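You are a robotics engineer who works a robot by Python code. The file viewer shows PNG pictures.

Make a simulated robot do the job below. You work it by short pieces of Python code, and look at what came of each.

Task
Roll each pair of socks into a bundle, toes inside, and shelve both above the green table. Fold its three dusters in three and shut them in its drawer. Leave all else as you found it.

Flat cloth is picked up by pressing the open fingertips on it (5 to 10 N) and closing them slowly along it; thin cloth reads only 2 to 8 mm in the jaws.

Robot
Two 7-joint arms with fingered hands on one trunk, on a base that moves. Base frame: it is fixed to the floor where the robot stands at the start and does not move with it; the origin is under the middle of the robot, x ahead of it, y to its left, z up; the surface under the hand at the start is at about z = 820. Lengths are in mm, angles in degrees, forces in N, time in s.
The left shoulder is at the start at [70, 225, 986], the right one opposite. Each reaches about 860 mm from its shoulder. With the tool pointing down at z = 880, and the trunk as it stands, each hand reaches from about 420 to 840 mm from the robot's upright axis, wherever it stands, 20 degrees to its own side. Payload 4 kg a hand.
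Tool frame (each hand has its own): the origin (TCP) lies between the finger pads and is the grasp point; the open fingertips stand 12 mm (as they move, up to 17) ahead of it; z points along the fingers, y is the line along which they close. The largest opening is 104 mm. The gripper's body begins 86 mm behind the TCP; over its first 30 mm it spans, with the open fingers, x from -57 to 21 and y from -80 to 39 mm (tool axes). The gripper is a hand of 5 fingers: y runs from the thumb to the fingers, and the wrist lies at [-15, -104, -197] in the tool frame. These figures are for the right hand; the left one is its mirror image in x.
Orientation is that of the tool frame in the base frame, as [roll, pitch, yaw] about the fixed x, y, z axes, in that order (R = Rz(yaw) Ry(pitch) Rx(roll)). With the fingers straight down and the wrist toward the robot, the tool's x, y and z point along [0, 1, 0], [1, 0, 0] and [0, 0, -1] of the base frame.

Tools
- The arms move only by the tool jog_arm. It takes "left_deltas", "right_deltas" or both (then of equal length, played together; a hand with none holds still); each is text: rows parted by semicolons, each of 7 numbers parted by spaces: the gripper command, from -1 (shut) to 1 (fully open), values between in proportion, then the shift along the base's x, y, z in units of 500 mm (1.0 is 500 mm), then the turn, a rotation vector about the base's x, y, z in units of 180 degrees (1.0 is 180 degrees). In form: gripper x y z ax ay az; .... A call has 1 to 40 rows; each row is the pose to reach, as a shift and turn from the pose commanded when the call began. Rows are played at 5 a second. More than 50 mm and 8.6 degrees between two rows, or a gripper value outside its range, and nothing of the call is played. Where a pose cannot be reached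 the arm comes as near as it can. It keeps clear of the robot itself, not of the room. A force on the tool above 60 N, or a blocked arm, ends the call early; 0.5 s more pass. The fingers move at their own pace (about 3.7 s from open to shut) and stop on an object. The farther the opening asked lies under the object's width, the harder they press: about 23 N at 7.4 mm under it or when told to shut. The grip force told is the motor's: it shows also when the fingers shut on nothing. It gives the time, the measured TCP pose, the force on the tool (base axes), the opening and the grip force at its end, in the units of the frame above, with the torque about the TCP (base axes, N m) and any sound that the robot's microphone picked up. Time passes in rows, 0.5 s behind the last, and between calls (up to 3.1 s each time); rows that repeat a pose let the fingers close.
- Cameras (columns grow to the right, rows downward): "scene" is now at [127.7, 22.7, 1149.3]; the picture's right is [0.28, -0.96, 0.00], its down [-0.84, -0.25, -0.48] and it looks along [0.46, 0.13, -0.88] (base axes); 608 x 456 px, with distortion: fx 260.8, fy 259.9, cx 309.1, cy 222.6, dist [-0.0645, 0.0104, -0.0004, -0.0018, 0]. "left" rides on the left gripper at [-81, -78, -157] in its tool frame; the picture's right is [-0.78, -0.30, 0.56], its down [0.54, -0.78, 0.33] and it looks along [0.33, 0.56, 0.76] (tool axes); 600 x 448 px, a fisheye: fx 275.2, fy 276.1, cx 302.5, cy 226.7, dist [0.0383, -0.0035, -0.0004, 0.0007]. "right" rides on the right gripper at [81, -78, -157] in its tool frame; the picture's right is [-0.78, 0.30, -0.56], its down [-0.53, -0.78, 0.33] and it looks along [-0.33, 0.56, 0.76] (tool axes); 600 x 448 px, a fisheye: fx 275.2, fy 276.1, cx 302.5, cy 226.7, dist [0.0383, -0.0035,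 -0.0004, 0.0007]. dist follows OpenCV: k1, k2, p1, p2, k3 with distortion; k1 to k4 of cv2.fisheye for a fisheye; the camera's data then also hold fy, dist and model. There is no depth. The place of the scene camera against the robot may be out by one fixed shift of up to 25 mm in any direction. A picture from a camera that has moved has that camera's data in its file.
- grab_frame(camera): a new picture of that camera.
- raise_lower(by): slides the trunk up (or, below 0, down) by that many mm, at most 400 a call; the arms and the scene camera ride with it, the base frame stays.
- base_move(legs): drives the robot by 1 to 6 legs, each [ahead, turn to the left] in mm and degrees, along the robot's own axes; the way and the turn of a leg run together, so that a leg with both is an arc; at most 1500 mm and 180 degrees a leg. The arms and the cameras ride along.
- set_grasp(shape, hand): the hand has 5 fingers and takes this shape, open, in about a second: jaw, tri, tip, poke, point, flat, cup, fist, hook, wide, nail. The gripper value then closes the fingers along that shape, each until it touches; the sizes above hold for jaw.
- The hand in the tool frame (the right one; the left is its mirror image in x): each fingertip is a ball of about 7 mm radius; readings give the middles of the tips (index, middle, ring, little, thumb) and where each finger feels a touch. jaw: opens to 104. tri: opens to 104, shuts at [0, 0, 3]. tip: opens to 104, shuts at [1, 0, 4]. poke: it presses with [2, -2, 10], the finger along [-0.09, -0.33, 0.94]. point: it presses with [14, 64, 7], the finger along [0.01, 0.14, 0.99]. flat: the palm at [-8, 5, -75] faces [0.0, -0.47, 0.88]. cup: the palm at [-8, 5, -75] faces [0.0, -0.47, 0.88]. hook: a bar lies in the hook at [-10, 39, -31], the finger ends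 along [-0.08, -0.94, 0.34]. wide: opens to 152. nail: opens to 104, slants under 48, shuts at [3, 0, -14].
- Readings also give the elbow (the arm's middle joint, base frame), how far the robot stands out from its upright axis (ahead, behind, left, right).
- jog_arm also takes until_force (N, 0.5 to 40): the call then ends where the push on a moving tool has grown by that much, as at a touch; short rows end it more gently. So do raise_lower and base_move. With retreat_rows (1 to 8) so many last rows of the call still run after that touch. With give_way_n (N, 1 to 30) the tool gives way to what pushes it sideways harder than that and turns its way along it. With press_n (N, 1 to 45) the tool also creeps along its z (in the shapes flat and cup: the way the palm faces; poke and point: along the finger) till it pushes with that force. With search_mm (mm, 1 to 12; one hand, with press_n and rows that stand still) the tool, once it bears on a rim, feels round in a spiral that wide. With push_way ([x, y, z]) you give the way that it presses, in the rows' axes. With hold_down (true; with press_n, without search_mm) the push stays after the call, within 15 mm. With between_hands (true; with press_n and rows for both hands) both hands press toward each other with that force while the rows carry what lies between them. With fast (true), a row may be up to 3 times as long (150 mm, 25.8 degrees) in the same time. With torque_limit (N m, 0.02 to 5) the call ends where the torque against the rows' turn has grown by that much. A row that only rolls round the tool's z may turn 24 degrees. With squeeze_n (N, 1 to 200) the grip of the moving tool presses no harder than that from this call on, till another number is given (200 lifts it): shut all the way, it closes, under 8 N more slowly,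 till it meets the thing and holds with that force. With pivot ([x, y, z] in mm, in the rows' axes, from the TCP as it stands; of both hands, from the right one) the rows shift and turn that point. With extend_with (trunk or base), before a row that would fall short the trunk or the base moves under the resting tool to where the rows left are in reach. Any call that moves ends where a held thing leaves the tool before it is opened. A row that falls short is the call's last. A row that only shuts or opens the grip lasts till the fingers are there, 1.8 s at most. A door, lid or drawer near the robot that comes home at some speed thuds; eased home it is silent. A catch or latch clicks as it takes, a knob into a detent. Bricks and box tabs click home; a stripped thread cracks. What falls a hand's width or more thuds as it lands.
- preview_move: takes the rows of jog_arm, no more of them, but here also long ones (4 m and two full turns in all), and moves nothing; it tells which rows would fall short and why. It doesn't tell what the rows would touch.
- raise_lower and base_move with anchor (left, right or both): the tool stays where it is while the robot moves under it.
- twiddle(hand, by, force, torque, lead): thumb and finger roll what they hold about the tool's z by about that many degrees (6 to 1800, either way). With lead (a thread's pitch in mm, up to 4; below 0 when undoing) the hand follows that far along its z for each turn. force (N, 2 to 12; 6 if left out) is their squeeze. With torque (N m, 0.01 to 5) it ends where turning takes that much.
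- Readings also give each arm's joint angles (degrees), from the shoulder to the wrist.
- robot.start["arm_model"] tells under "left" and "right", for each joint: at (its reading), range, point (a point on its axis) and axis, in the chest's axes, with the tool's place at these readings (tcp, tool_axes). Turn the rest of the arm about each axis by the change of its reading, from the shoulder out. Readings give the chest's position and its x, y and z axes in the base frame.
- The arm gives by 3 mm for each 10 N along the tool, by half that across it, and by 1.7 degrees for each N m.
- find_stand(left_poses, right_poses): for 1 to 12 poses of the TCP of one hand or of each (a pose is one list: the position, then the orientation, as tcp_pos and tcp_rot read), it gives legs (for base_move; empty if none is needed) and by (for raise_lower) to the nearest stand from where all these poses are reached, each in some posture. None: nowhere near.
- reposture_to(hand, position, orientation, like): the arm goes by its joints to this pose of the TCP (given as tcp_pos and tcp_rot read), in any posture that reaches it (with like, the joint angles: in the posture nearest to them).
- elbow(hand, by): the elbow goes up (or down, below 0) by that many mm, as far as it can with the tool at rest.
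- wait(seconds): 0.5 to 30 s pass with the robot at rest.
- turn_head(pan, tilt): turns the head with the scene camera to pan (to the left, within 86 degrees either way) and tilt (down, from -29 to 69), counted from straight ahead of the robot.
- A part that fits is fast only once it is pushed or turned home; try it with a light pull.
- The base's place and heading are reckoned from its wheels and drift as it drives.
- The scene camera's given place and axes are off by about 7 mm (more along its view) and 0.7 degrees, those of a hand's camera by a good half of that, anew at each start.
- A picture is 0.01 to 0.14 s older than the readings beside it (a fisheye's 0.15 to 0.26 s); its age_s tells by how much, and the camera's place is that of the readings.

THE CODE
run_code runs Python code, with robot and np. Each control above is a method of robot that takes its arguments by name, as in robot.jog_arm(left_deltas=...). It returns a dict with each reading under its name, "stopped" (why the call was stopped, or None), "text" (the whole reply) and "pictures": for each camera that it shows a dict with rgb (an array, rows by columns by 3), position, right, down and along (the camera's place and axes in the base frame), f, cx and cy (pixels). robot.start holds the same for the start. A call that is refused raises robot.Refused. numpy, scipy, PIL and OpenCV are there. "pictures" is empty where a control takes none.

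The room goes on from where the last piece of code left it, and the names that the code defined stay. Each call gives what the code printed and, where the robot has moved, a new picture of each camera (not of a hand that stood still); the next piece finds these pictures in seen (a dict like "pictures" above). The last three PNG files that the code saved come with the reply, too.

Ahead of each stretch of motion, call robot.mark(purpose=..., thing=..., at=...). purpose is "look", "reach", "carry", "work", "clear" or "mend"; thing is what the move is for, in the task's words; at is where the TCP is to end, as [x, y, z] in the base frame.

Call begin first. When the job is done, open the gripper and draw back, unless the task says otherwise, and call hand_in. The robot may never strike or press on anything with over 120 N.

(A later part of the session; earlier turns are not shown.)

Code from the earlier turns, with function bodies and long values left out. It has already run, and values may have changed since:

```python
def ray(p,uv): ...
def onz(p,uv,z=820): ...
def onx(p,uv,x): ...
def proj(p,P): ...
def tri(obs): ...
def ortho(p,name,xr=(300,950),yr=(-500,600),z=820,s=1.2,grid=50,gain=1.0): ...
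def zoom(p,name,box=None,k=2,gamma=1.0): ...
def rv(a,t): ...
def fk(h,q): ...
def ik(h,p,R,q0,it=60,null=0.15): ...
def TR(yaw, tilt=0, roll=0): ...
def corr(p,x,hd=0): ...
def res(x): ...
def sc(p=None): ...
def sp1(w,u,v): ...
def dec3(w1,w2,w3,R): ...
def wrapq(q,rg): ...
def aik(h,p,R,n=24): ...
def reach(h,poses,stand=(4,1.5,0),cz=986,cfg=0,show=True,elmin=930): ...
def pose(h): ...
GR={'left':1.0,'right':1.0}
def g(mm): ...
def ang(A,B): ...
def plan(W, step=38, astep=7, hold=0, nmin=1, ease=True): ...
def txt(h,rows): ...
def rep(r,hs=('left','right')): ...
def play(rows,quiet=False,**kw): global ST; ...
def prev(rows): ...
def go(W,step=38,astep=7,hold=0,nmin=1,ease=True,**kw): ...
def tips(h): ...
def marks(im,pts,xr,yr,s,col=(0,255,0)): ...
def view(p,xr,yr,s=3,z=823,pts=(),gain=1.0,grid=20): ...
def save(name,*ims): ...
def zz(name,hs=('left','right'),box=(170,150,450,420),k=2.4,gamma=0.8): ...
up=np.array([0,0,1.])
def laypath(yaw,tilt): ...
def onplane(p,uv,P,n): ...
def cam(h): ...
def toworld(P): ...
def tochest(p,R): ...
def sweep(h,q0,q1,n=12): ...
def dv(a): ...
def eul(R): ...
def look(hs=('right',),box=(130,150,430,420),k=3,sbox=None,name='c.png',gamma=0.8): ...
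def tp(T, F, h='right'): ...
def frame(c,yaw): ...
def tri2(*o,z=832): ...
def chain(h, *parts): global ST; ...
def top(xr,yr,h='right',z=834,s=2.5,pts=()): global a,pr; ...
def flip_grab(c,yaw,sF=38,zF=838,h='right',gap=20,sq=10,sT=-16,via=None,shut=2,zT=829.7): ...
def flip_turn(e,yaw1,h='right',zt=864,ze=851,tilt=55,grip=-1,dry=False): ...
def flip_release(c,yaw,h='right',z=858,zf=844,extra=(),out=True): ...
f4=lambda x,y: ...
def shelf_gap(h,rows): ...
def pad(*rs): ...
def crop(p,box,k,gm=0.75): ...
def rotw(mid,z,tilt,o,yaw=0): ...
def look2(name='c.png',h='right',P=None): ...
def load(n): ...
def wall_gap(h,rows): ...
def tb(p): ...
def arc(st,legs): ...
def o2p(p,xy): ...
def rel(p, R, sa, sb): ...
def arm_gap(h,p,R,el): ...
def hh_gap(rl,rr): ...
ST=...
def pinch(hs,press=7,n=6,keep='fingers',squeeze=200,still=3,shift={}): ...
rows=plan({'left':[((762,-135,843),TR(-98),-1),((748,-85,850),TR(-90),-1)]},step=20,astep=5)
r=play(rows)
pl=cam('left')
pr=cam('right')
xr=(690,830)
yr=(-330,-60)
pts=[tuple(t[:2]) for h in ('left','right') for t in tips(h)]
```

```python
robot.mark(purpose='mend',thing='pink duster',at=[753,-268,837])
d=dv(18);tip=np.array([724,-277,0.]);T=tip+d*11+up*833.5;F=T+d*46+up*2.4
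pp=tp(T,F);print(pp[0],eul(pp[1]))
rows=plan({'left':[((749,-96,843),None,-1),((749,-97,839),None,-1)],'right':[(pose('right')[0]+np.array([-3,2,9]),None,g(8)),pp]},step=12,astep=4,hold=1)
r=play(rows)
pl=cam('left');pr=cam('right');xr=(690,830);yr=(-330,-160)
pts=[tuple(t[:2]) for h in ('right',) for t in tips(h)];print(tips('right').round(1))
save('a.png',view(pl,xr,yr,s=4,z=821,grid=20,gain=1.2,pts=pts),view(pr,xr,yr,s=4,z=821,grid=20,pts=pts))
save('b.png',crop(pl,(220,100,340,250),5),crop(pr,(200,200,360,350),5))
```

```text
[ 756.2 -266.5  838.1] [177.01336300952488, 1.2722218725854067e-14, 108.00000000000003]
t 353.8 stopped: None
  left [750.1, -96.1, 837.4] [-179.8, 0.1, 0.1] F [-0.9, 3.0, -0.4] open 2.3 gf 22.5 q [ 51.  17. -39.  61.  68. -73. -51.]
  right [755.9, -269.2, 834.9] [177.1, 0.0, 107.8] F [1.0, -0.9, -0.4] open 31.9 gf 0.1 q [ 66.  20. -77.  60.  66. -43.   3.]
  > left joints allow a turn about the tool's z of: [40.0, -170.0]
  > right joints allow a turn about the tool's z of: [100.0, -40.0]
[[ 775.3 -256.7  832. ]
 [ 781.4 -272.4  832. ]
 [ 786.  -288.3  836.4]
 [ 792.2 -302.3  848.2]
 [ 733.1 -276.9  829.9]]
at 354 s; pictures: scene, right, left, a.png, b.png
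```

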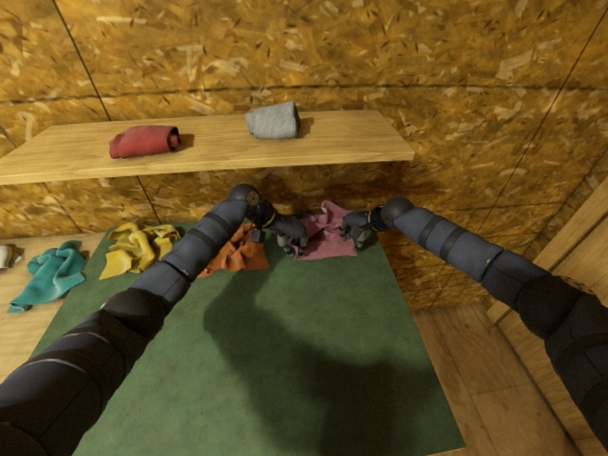

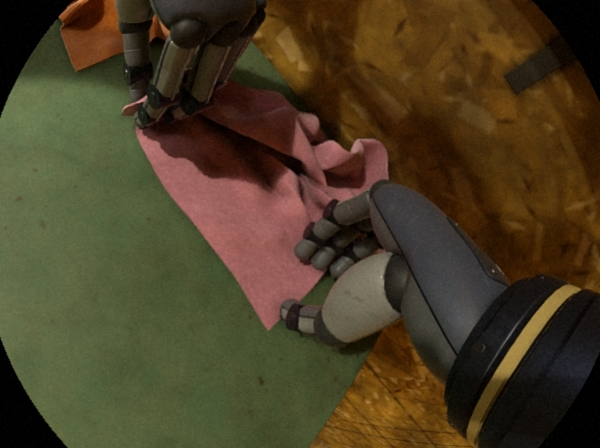

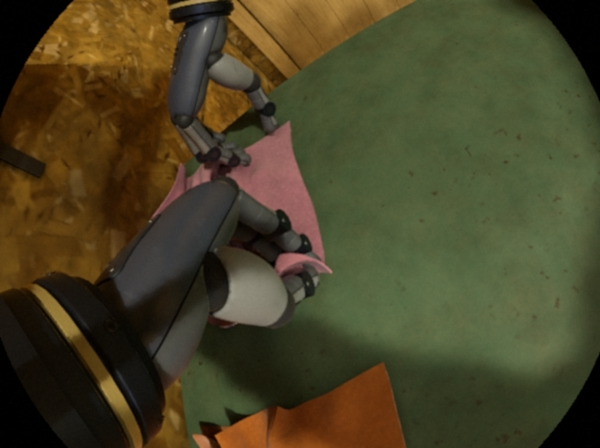

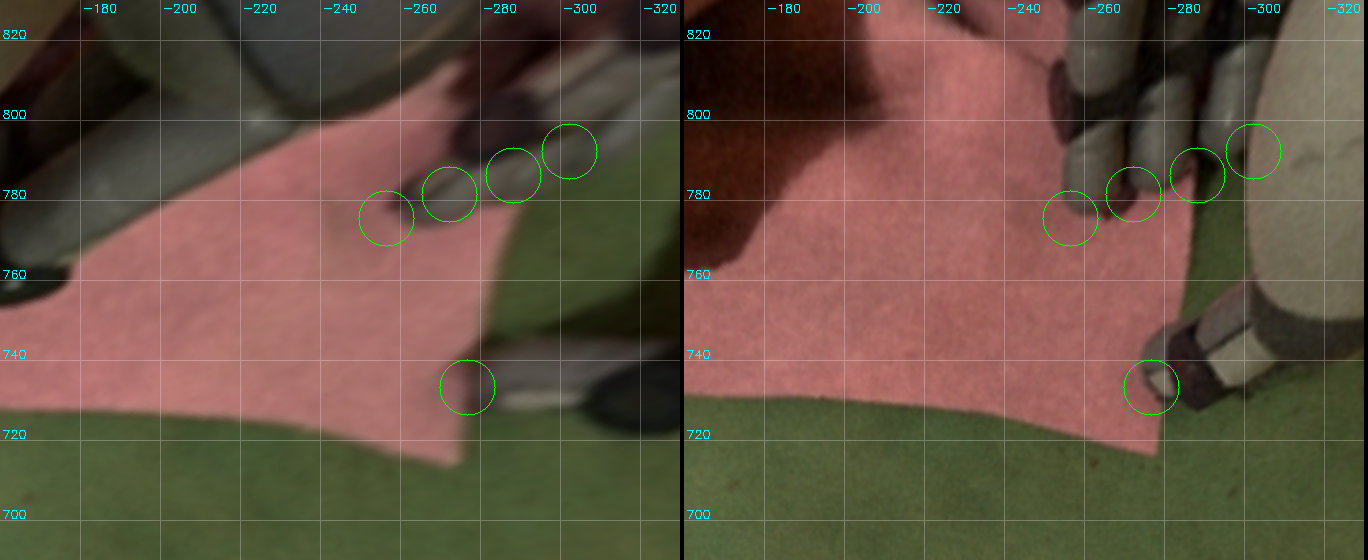

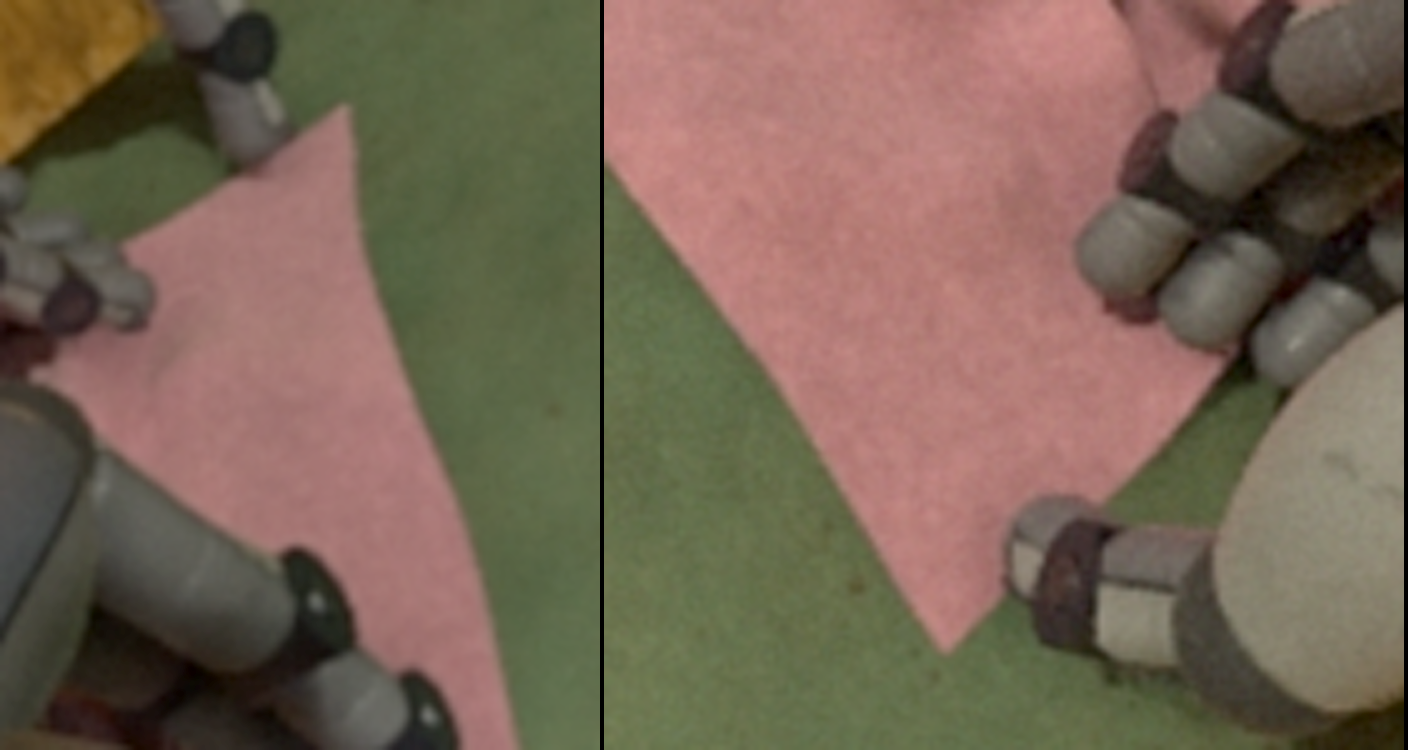

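```python
robot.mark(purpose='mend',thing='pink duster',at=[760,-256,833])
d=dv(26);T=np.array([726,-272.5,832.]);F=T+d*47+up*1.4
pp=tp(T,F);pp=(pp[0],pp[1],GR['right'])
p0=pose('right')[0]
r=play({'right':[((p0+pp[0])/2+up*3,TR(22,-2.5),GR['right']),(pp[0]+up*1,pp[1],GR['right']),pp]})
r=pinch(('right',),press=8,n=8,still=4,keep='mid')
print(tips('right').round(1))
pl=cam('left');pr=cam('right')
save('b.png',crop(pl,(220,100,340,250),5),crop(pr,(200,200,360,350),5))
```

```text
t 354.6 stopped: None
  right [747.1, -262.1, 836.8] [178.2, 0.2, 116.2] F [0.9, -0.6, 0.1] open 31.9 gf 0.2 q [ 66.  20. -76.  59.  74. -45. -10.]
  > right joints allow a turn about the tool's z of: [110.0, -40.0]
t 355.9 stopped: None
  right [748.1, -261.5, 833.2] [178.2, 0.3, 116.2] F [-1.1, -1.6, 9.3] open 30.4 gf 0.1 q [ 66.  19. -75.  57.  74. -44. -11.]
  > left_mean force: [-0.01, 2.14, -0.49]
  > right_mean force: [-0.01, -1.26, 5.5]
  > right_touch: [-, -, -, -, [2.6, -27.5, 12.1]]
  > right joints allow a turn about the tool's z of: [110.0, -30.0]
t 359.5 stopped: None
  right [748.8, -261.6, 830.9] [177.7, 0.3, 116.1] F [1.1, -1.5, 6.6] open 4.6 gf 23.3 q [ 65.  19. -75.  58.  74. -44. -11.]
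  > left_mean force: [0.77, 2.16, -1.42]
  > right_mean force: [0.07, -0.97, 7.31]
  > right joints allow a turn about the tool's z of: [110.0, -30.0]
[[ 754.3 -250.9  828.4]
 [ 759.3 -268.6  830.7]
 [ 766.2 -283.9  831.8]
 [ 774.1 -296.   843.7]
 [ 754.  -259.7  834.1]]
at 360 s; pictures: scene, right, b.png
```

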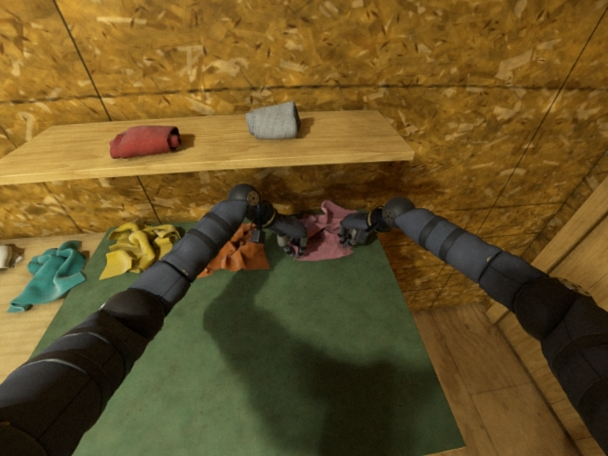

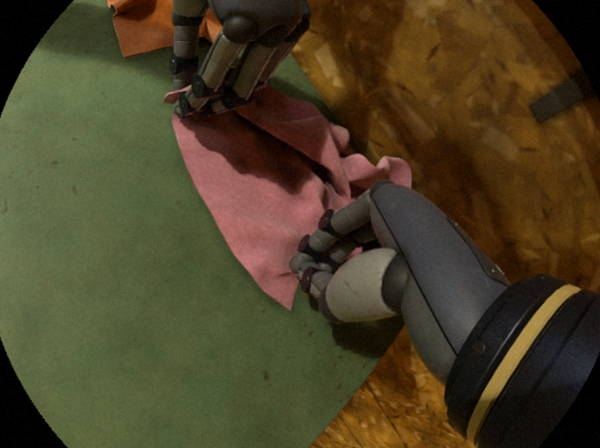

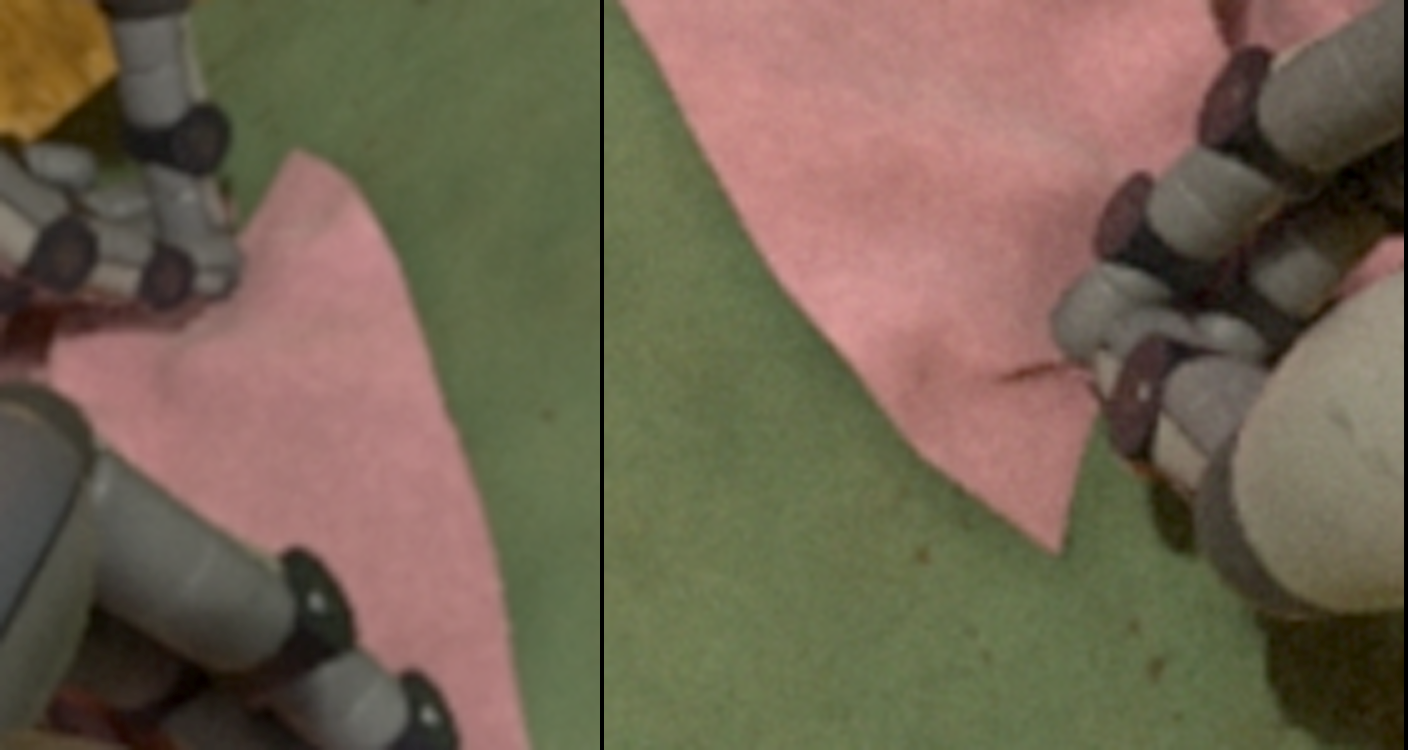

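```python
pr=cam('right');pl=cam('left');xr=(690,830);yr=(-330,-160)
pts=[tuple(t[:2]) for t in tips('right')]
v1=view(pr,xr,yr,s=4,z=823,grid=20,pts=pts)
robot.mark(purpose='carry',thing='pink duster',at=[700,-258,872])
GR['right']=-1
rows=plan({'left':[((748,-95,848),None,-1),((715,-85,874),TR(-87),-1)],'right':[((747,-261,843),None,-1),((700,-256,872),TR(32,-2),-1)]},step=18,astep=4)
r=play(rows)
pl=cam('left');pr=cam('right')
save('a.png',v1)
save('b.png',crop(pl,(180,80,380,350),3.4),crop(pr,(90,70,400,400),2.8))
```

```text
t 360.3 stopped: stopped in row 2 (right hand): the held thing left the tool; the commanded pose is now the measured one
  left [748.4, -94.3, 848.7] [-179.8, 0.1, 0.2] F [-1.4, 0.6, 0.2] open 2.3 gf 23.8 q [ 51.  18. -39.  63.  68. -74. -49.]
  right [744.2, -261.0, 837.9] [178.4, -0.1, 116.7] F [1.4, -1.1, -1.3] open 0.0 gf 0.0 q [ 66.  20. -75.  59.  74. -45. -11.]
  > left joints allow a turn about the tool's z of: [40.0, -170.0]
  > right joints allow a turn about the tool's z of: [110.0, -40.0]
  > stopped in row 2 (right hand): the held thing left the tool; the commanded pose is now the measured one
at 360 s; pictures: scene, right, left, a.png, b.png
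```

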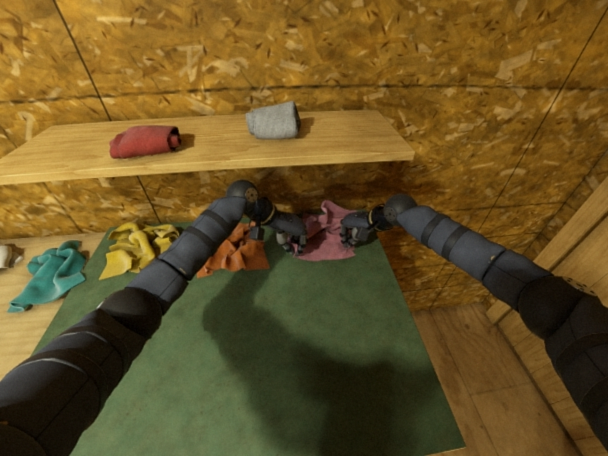

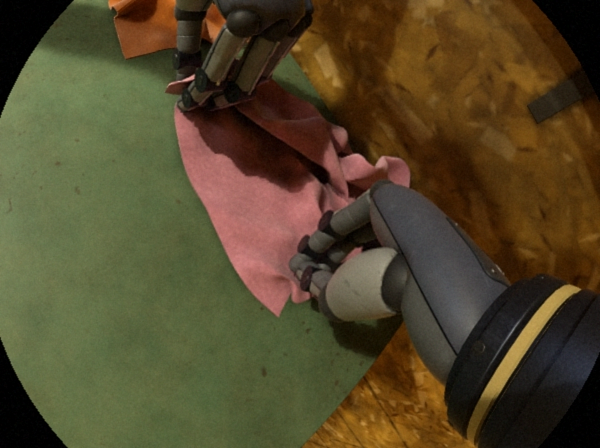

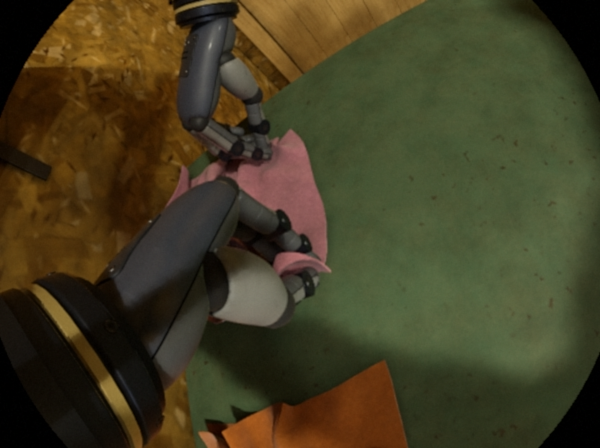

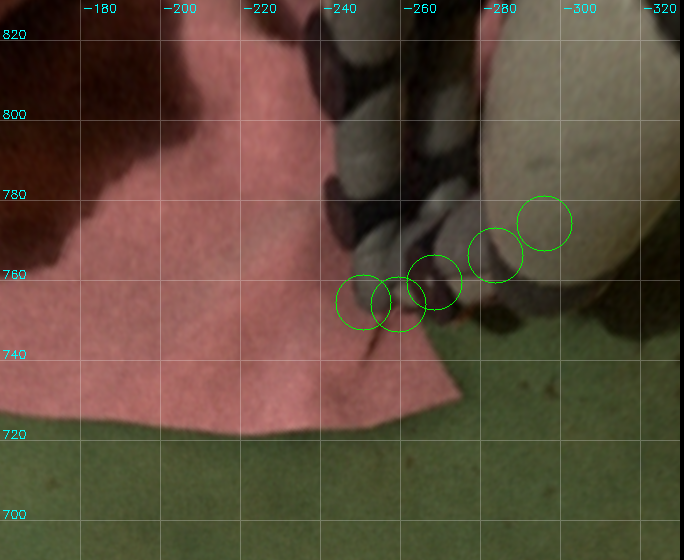

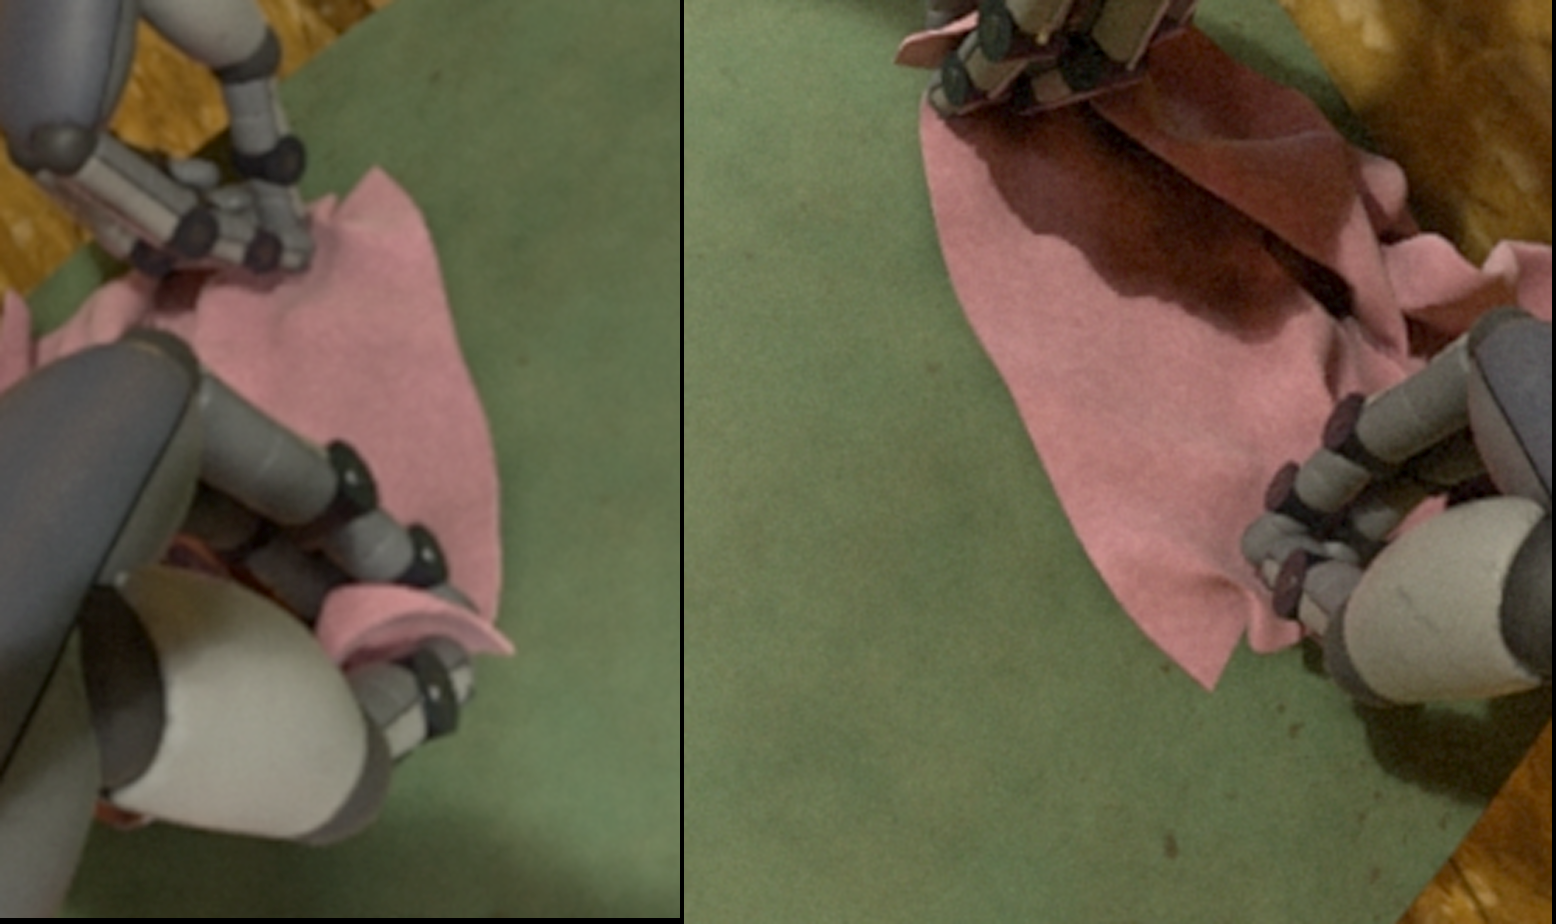

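```python
xr=(690,830);yr=(-330,-160)
v1=view(pr,xr,yr,s=4,z=822,grid=20)
GR['right']=-1
robot.mark(purpose='mend',thing='pink duster',at=[760,-250,840])
d=dv(30);T=np.array([730,-268,836.]);F=T+d*69+up*1.4
pp=tp(T,F)
r=go({'right':[(pose('right')[0]+np.array([4,2,5]),None,g(15)),pp]},step=8,nmin=8,hold=2)
pl=cam('left');pr=cam('right')
pts=[tuple(t[:2]) for h in ('right',) for t in tips(h)];print(tips('right').round(1))
save('a.png',v1,view(pr,xr,yr,s=4,z=822,grid=20,pts=pts))
save('b.png',crop(pl,(200,80,340,250),5),crop(pr,(200,200,360,350),5))
```

```text
t 362.7 stopped: None
  right [759.9, -251.1, 840.0] [178.6, 0.1, 119.8] F [-0.9, -1.6, 0.2] open 54.0 gf 0.0 q [ 67.  16. -74.  52.  78. -47. -19.]
  > left_mean force: [-0.37, 0.42, -0.86]
  > right_mean force: [-0.86, -1.49, 0.16]
  > right joints allow a turn about the tool's z of: [110.0, -30.0]
[[ 786.6 -228.8  837.1]
 [ 795.  -243.7  836.6]
 [ 804.1 -258.4  840.9]
 [ 812.8 -270.4  853.2]
 [ 729.5 -268.9  836.4]]
at 363 s; pictures: scene, right, a.png, b.png
```

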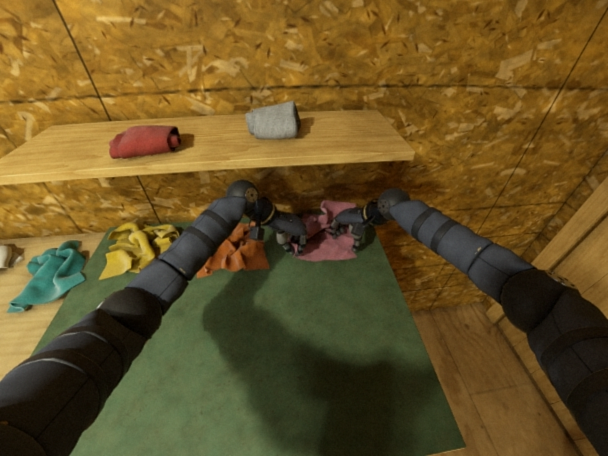

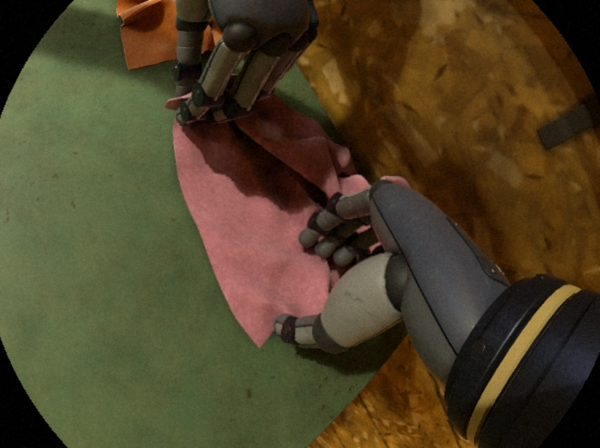

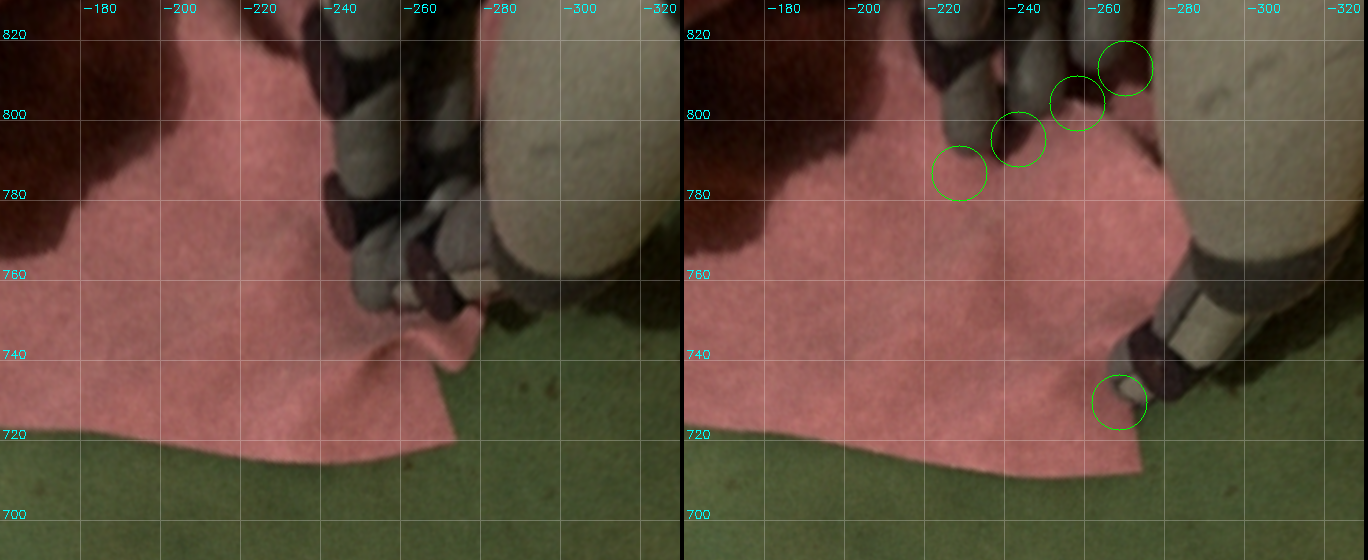

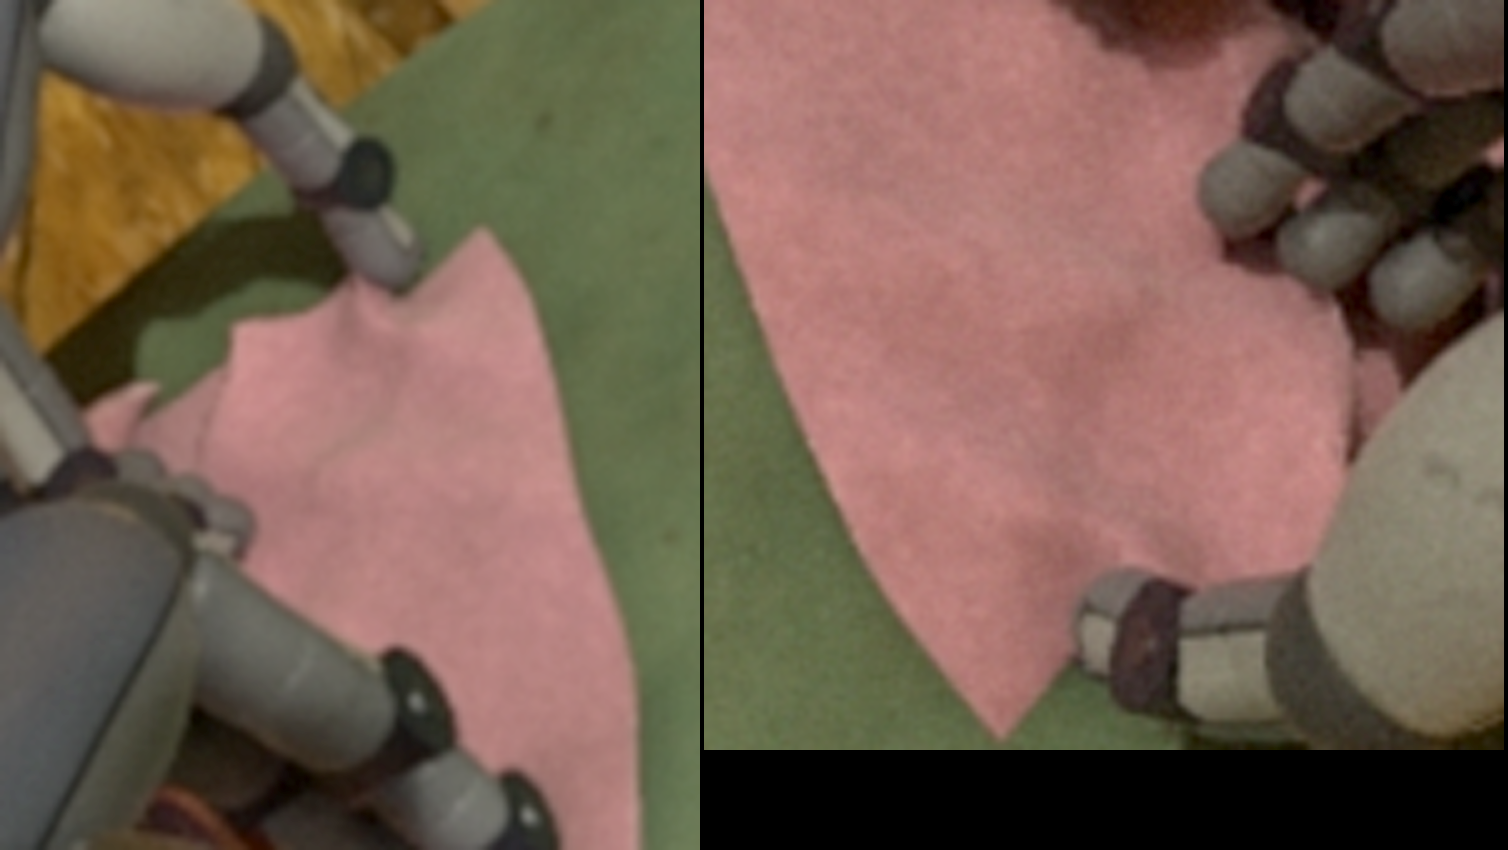

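```python
robot.mark(purpose='mend',thing='pink duster',at=[750,-245,832])
d=dv(34);T=np.array([720,-266.5,832.]);F=T+d*69+up*1.2
pp=tp(T,F);pp=(pp[0],pp[1],GR['right'])
r=play({'right':[(pp[0]+up*5+np.array([4,-1,0]),TR(32,-1.3),GR['right']),(pp[0]+up*3,pp[1],GR['right']),pp]},quiet=True)
r=pinch(('right',),press=7,n=10,still=4,keep='mid')
print(tips('right').round(1))
pl=cam('left');pr=cam('right')
save('b.png',crop(pl,(200,80,340,250),5),crop(pr,(200,200,360,350),5))
```

```text
t 365.0 stopped: None
  right [749.2, -246.6, 833.0] [179.0, -0.1, 124.3] F [0.2, -0.1, 5.4] open 54.7 gf 0.1 q [ 65.  16. -72.  52.  81. -48. -25.]
  > left_mean force: [-0.37, 0.43, -0.88]
  > right_mean force: [-0.02, -0.19, 3.47]
  > right joints allow a turn about the tool's z of: [110.0, -30.0]
t 369.7 stopped: None
  right [749.7, -245.4, 831.5] [178.5, -0.1, 124.4] F [0.5, -0.4, 7.8] open 8.7 gf 23.3 q [ 65.  16. -72.  52.  81. -48. -26.]
  > left_mean force: [0.8, 1.58, -0.58]
  > right_mean force: [0.59, -0.26, 6.61]
  > right joints allow a turn about the tool's z of: [120.0, -20.0]
[[ 756.5 -234.7  829.4]
 [ 766.3 -247.5  828.9]
 [ 771.3 -264.3  832.1]
 [ 781.  -276.1  844. ]
 [ 745.9 -246.   830.8]]
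at 370 s; pictures: scene, right, b.png
```

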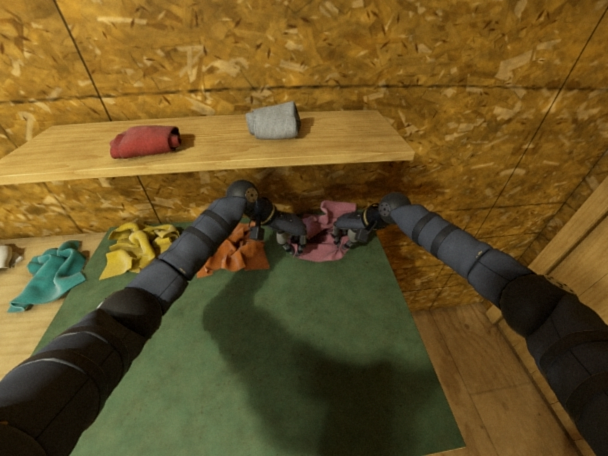

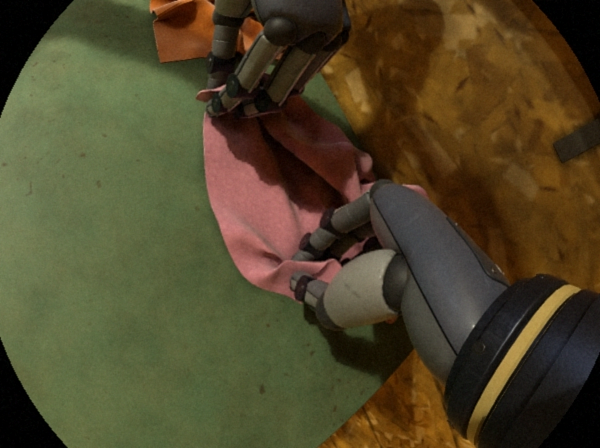

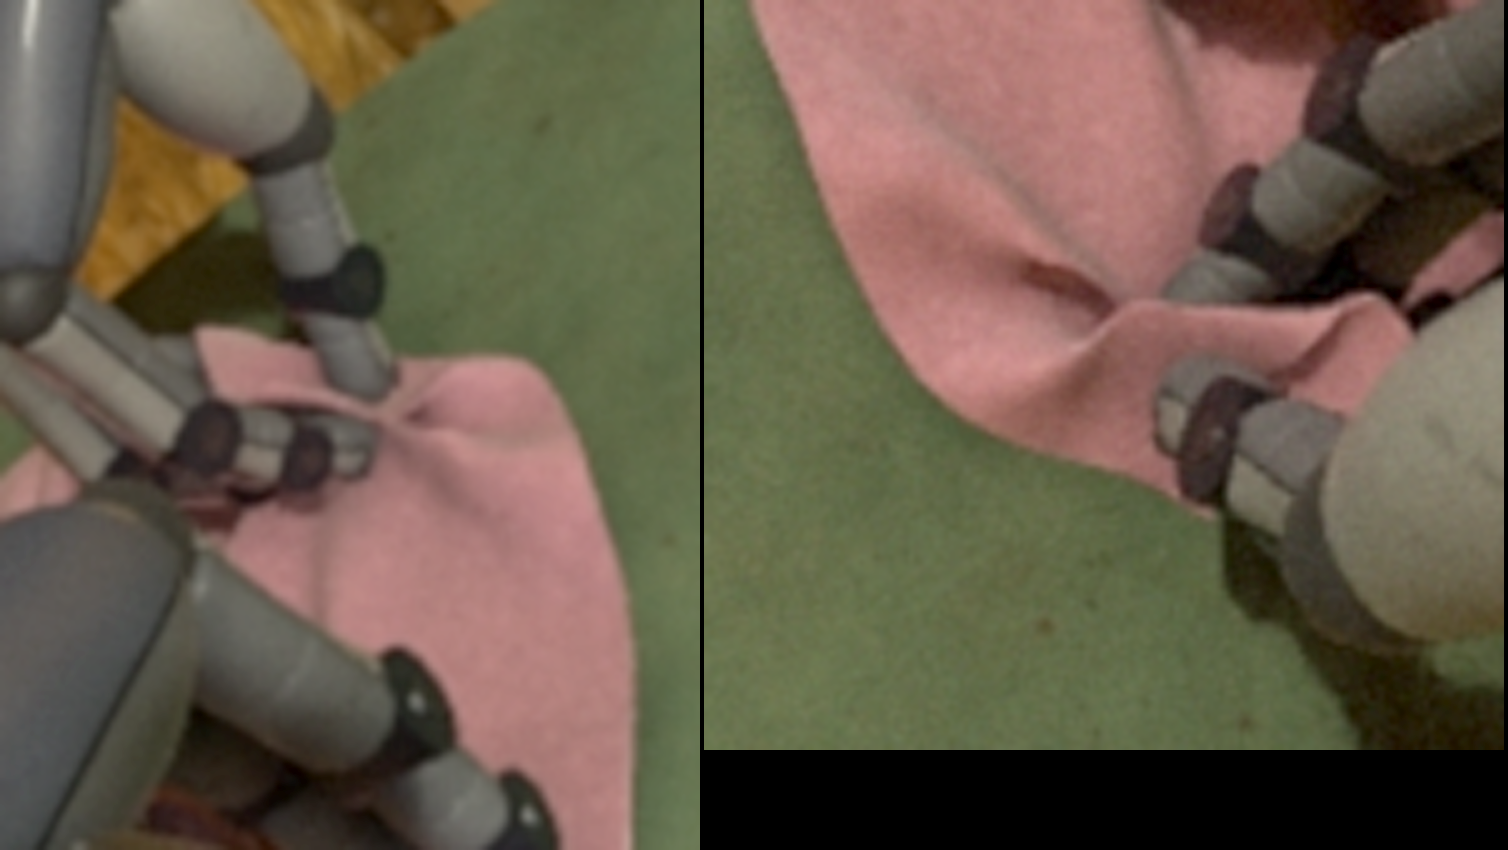

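```python
robot.mark(purpose='carry',thing='pink duster',at=[610,-140,870])
GR['right']=-1
rows=plan({'left':[((749,-95,850),None,-1),((738,-92,872),TR(-92),-1)],'right':[((748,-247,845),None,-1),((722,-250,872),TR(30,-1),-1)]},step=16,astep=4)
r=play(rows)
if not r['stopped']:
    ST=robot.base_move(legs=[[-170,12]]);rep(ST);print(ST['robot x, y, heading'],tb(ST['robot x, y, heading']))
pl=cam('left');pr=cam('right')
save('b.png',crop(pl,(120,40,420,380),2.6),crop(pr,(90,20,450,400),2.4))
```

```text
t 371.2 stopped: None
  left [738.5, -92.3, 871.5] [-179.8, 0.1, -1.7] F [1.3, 0.0, -1.7] open 2.3 gf 22.8 q [ 51.  19. -39.  68.  69. -78. -48.]
  right [721.4, -251.6, 866.9] [179.9, -0.1, 119.8] F [1.7, 0.6, -0.6] open 7.2 gf 23.3 q [ 67.  24. -74.  68.  73. -51.  -8.]
  > left joints allow a turn about the tool's z of: [50.0, -160.0]
  > right joints allow a turn about the tool's z of: [130.0, -50.0]
t 378.2 stopped: None
  left [581.0, 75.9, 870.1] [-179.8, 0.0, 10.4] F [0.4, -0.5, -1.4] open 2.3 gf 23.0 q [ 51.  19. -39.  68.  68. -77. -48.]
  right [597.2, -82.6, 865.2] [179.9, -0.2, 131.9] F [-1.2, 1.1, -0.2] open 7.2 gf 23.1 q [ 67.  24. -74.  68.  73. -51.  -8.]
[-49.1, 45.7, -6.2] [-343. -107.]
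at 378 s; pictures: scene, right, left, b.png
```

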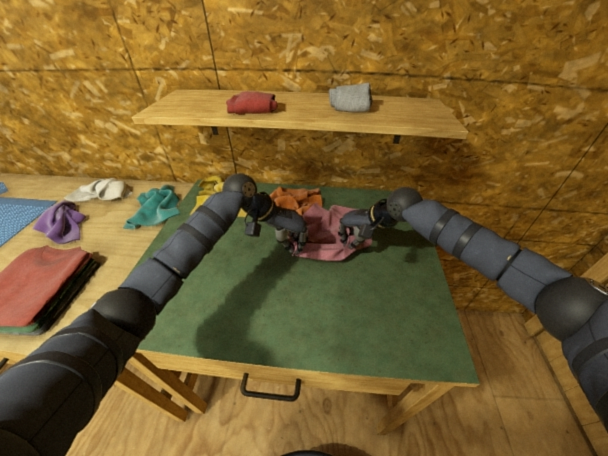

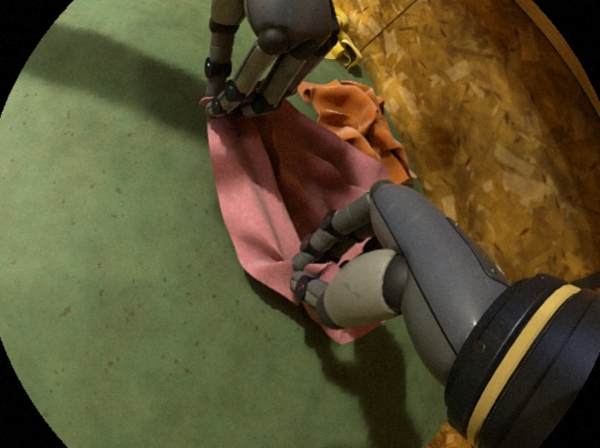

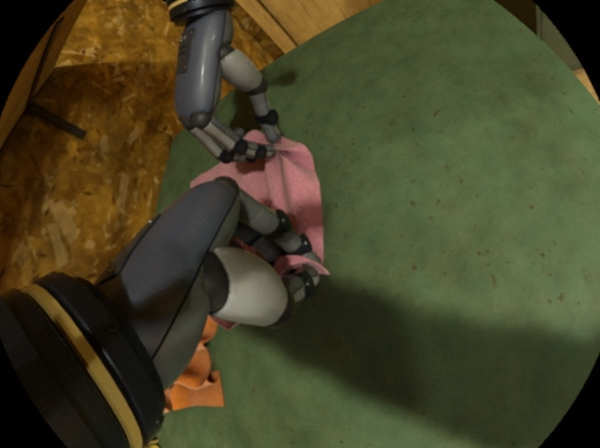

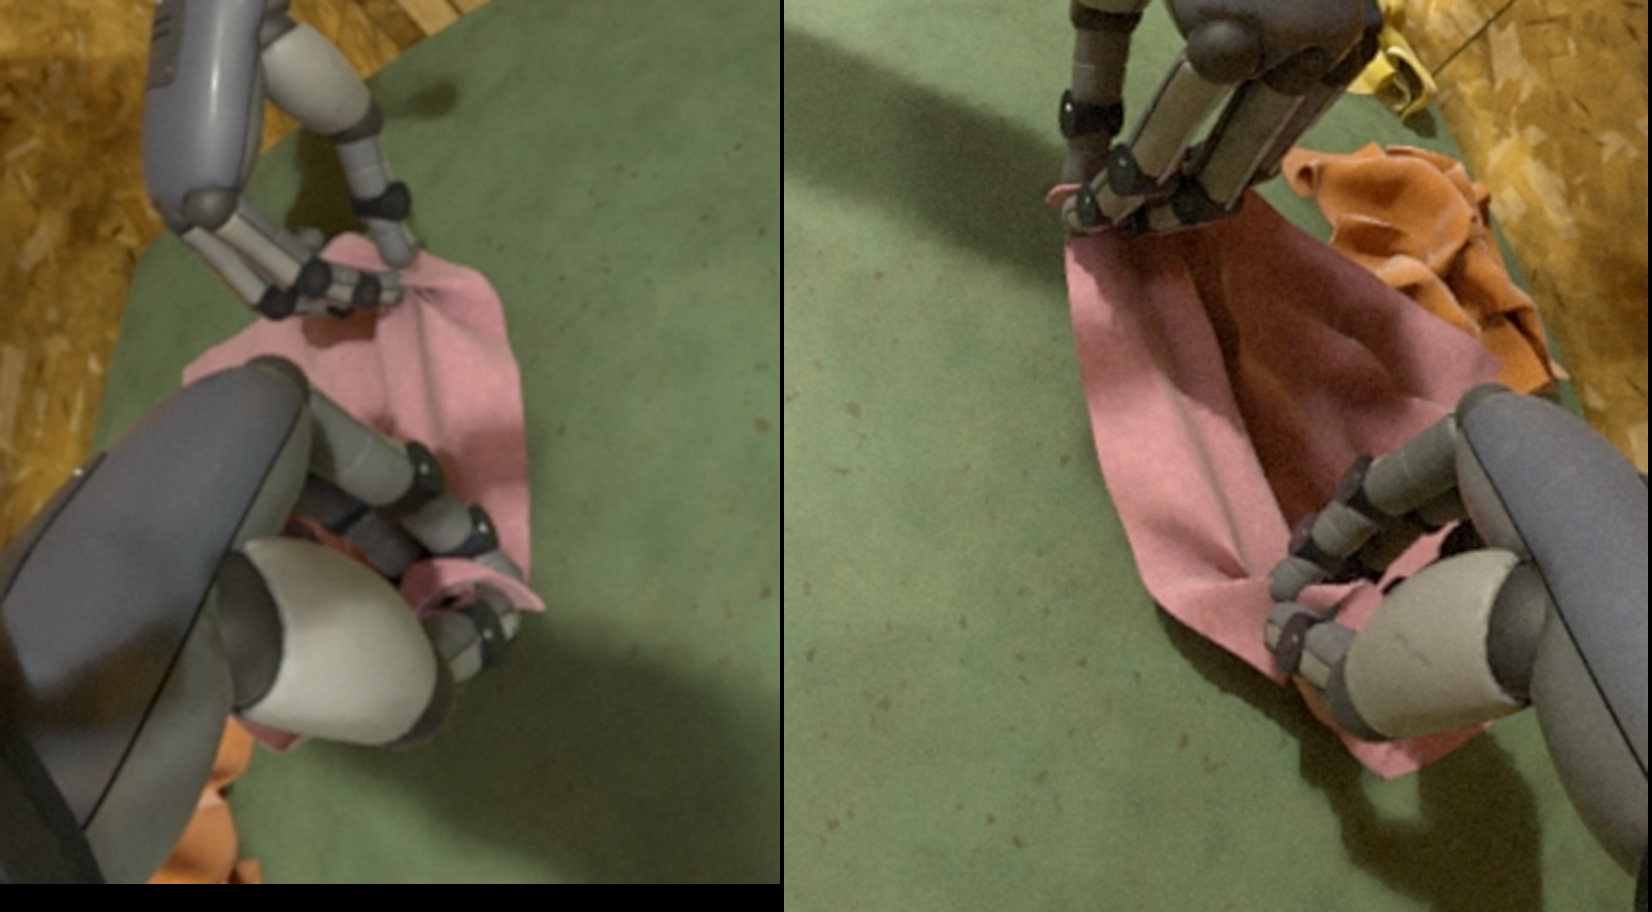

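```python
a=sc();xr=(520,960);yr=(-250,220)
save('a.png',view(a,xr,yr,s=1.9,z=821,grid=50),view(pr,xr,yr,s=1.9,z=821,grid=50))
zoom(a,'c.png',(220,160,420,290),6,0.8)
```

```text
at 378 s; pictures: a.png, c.png
```

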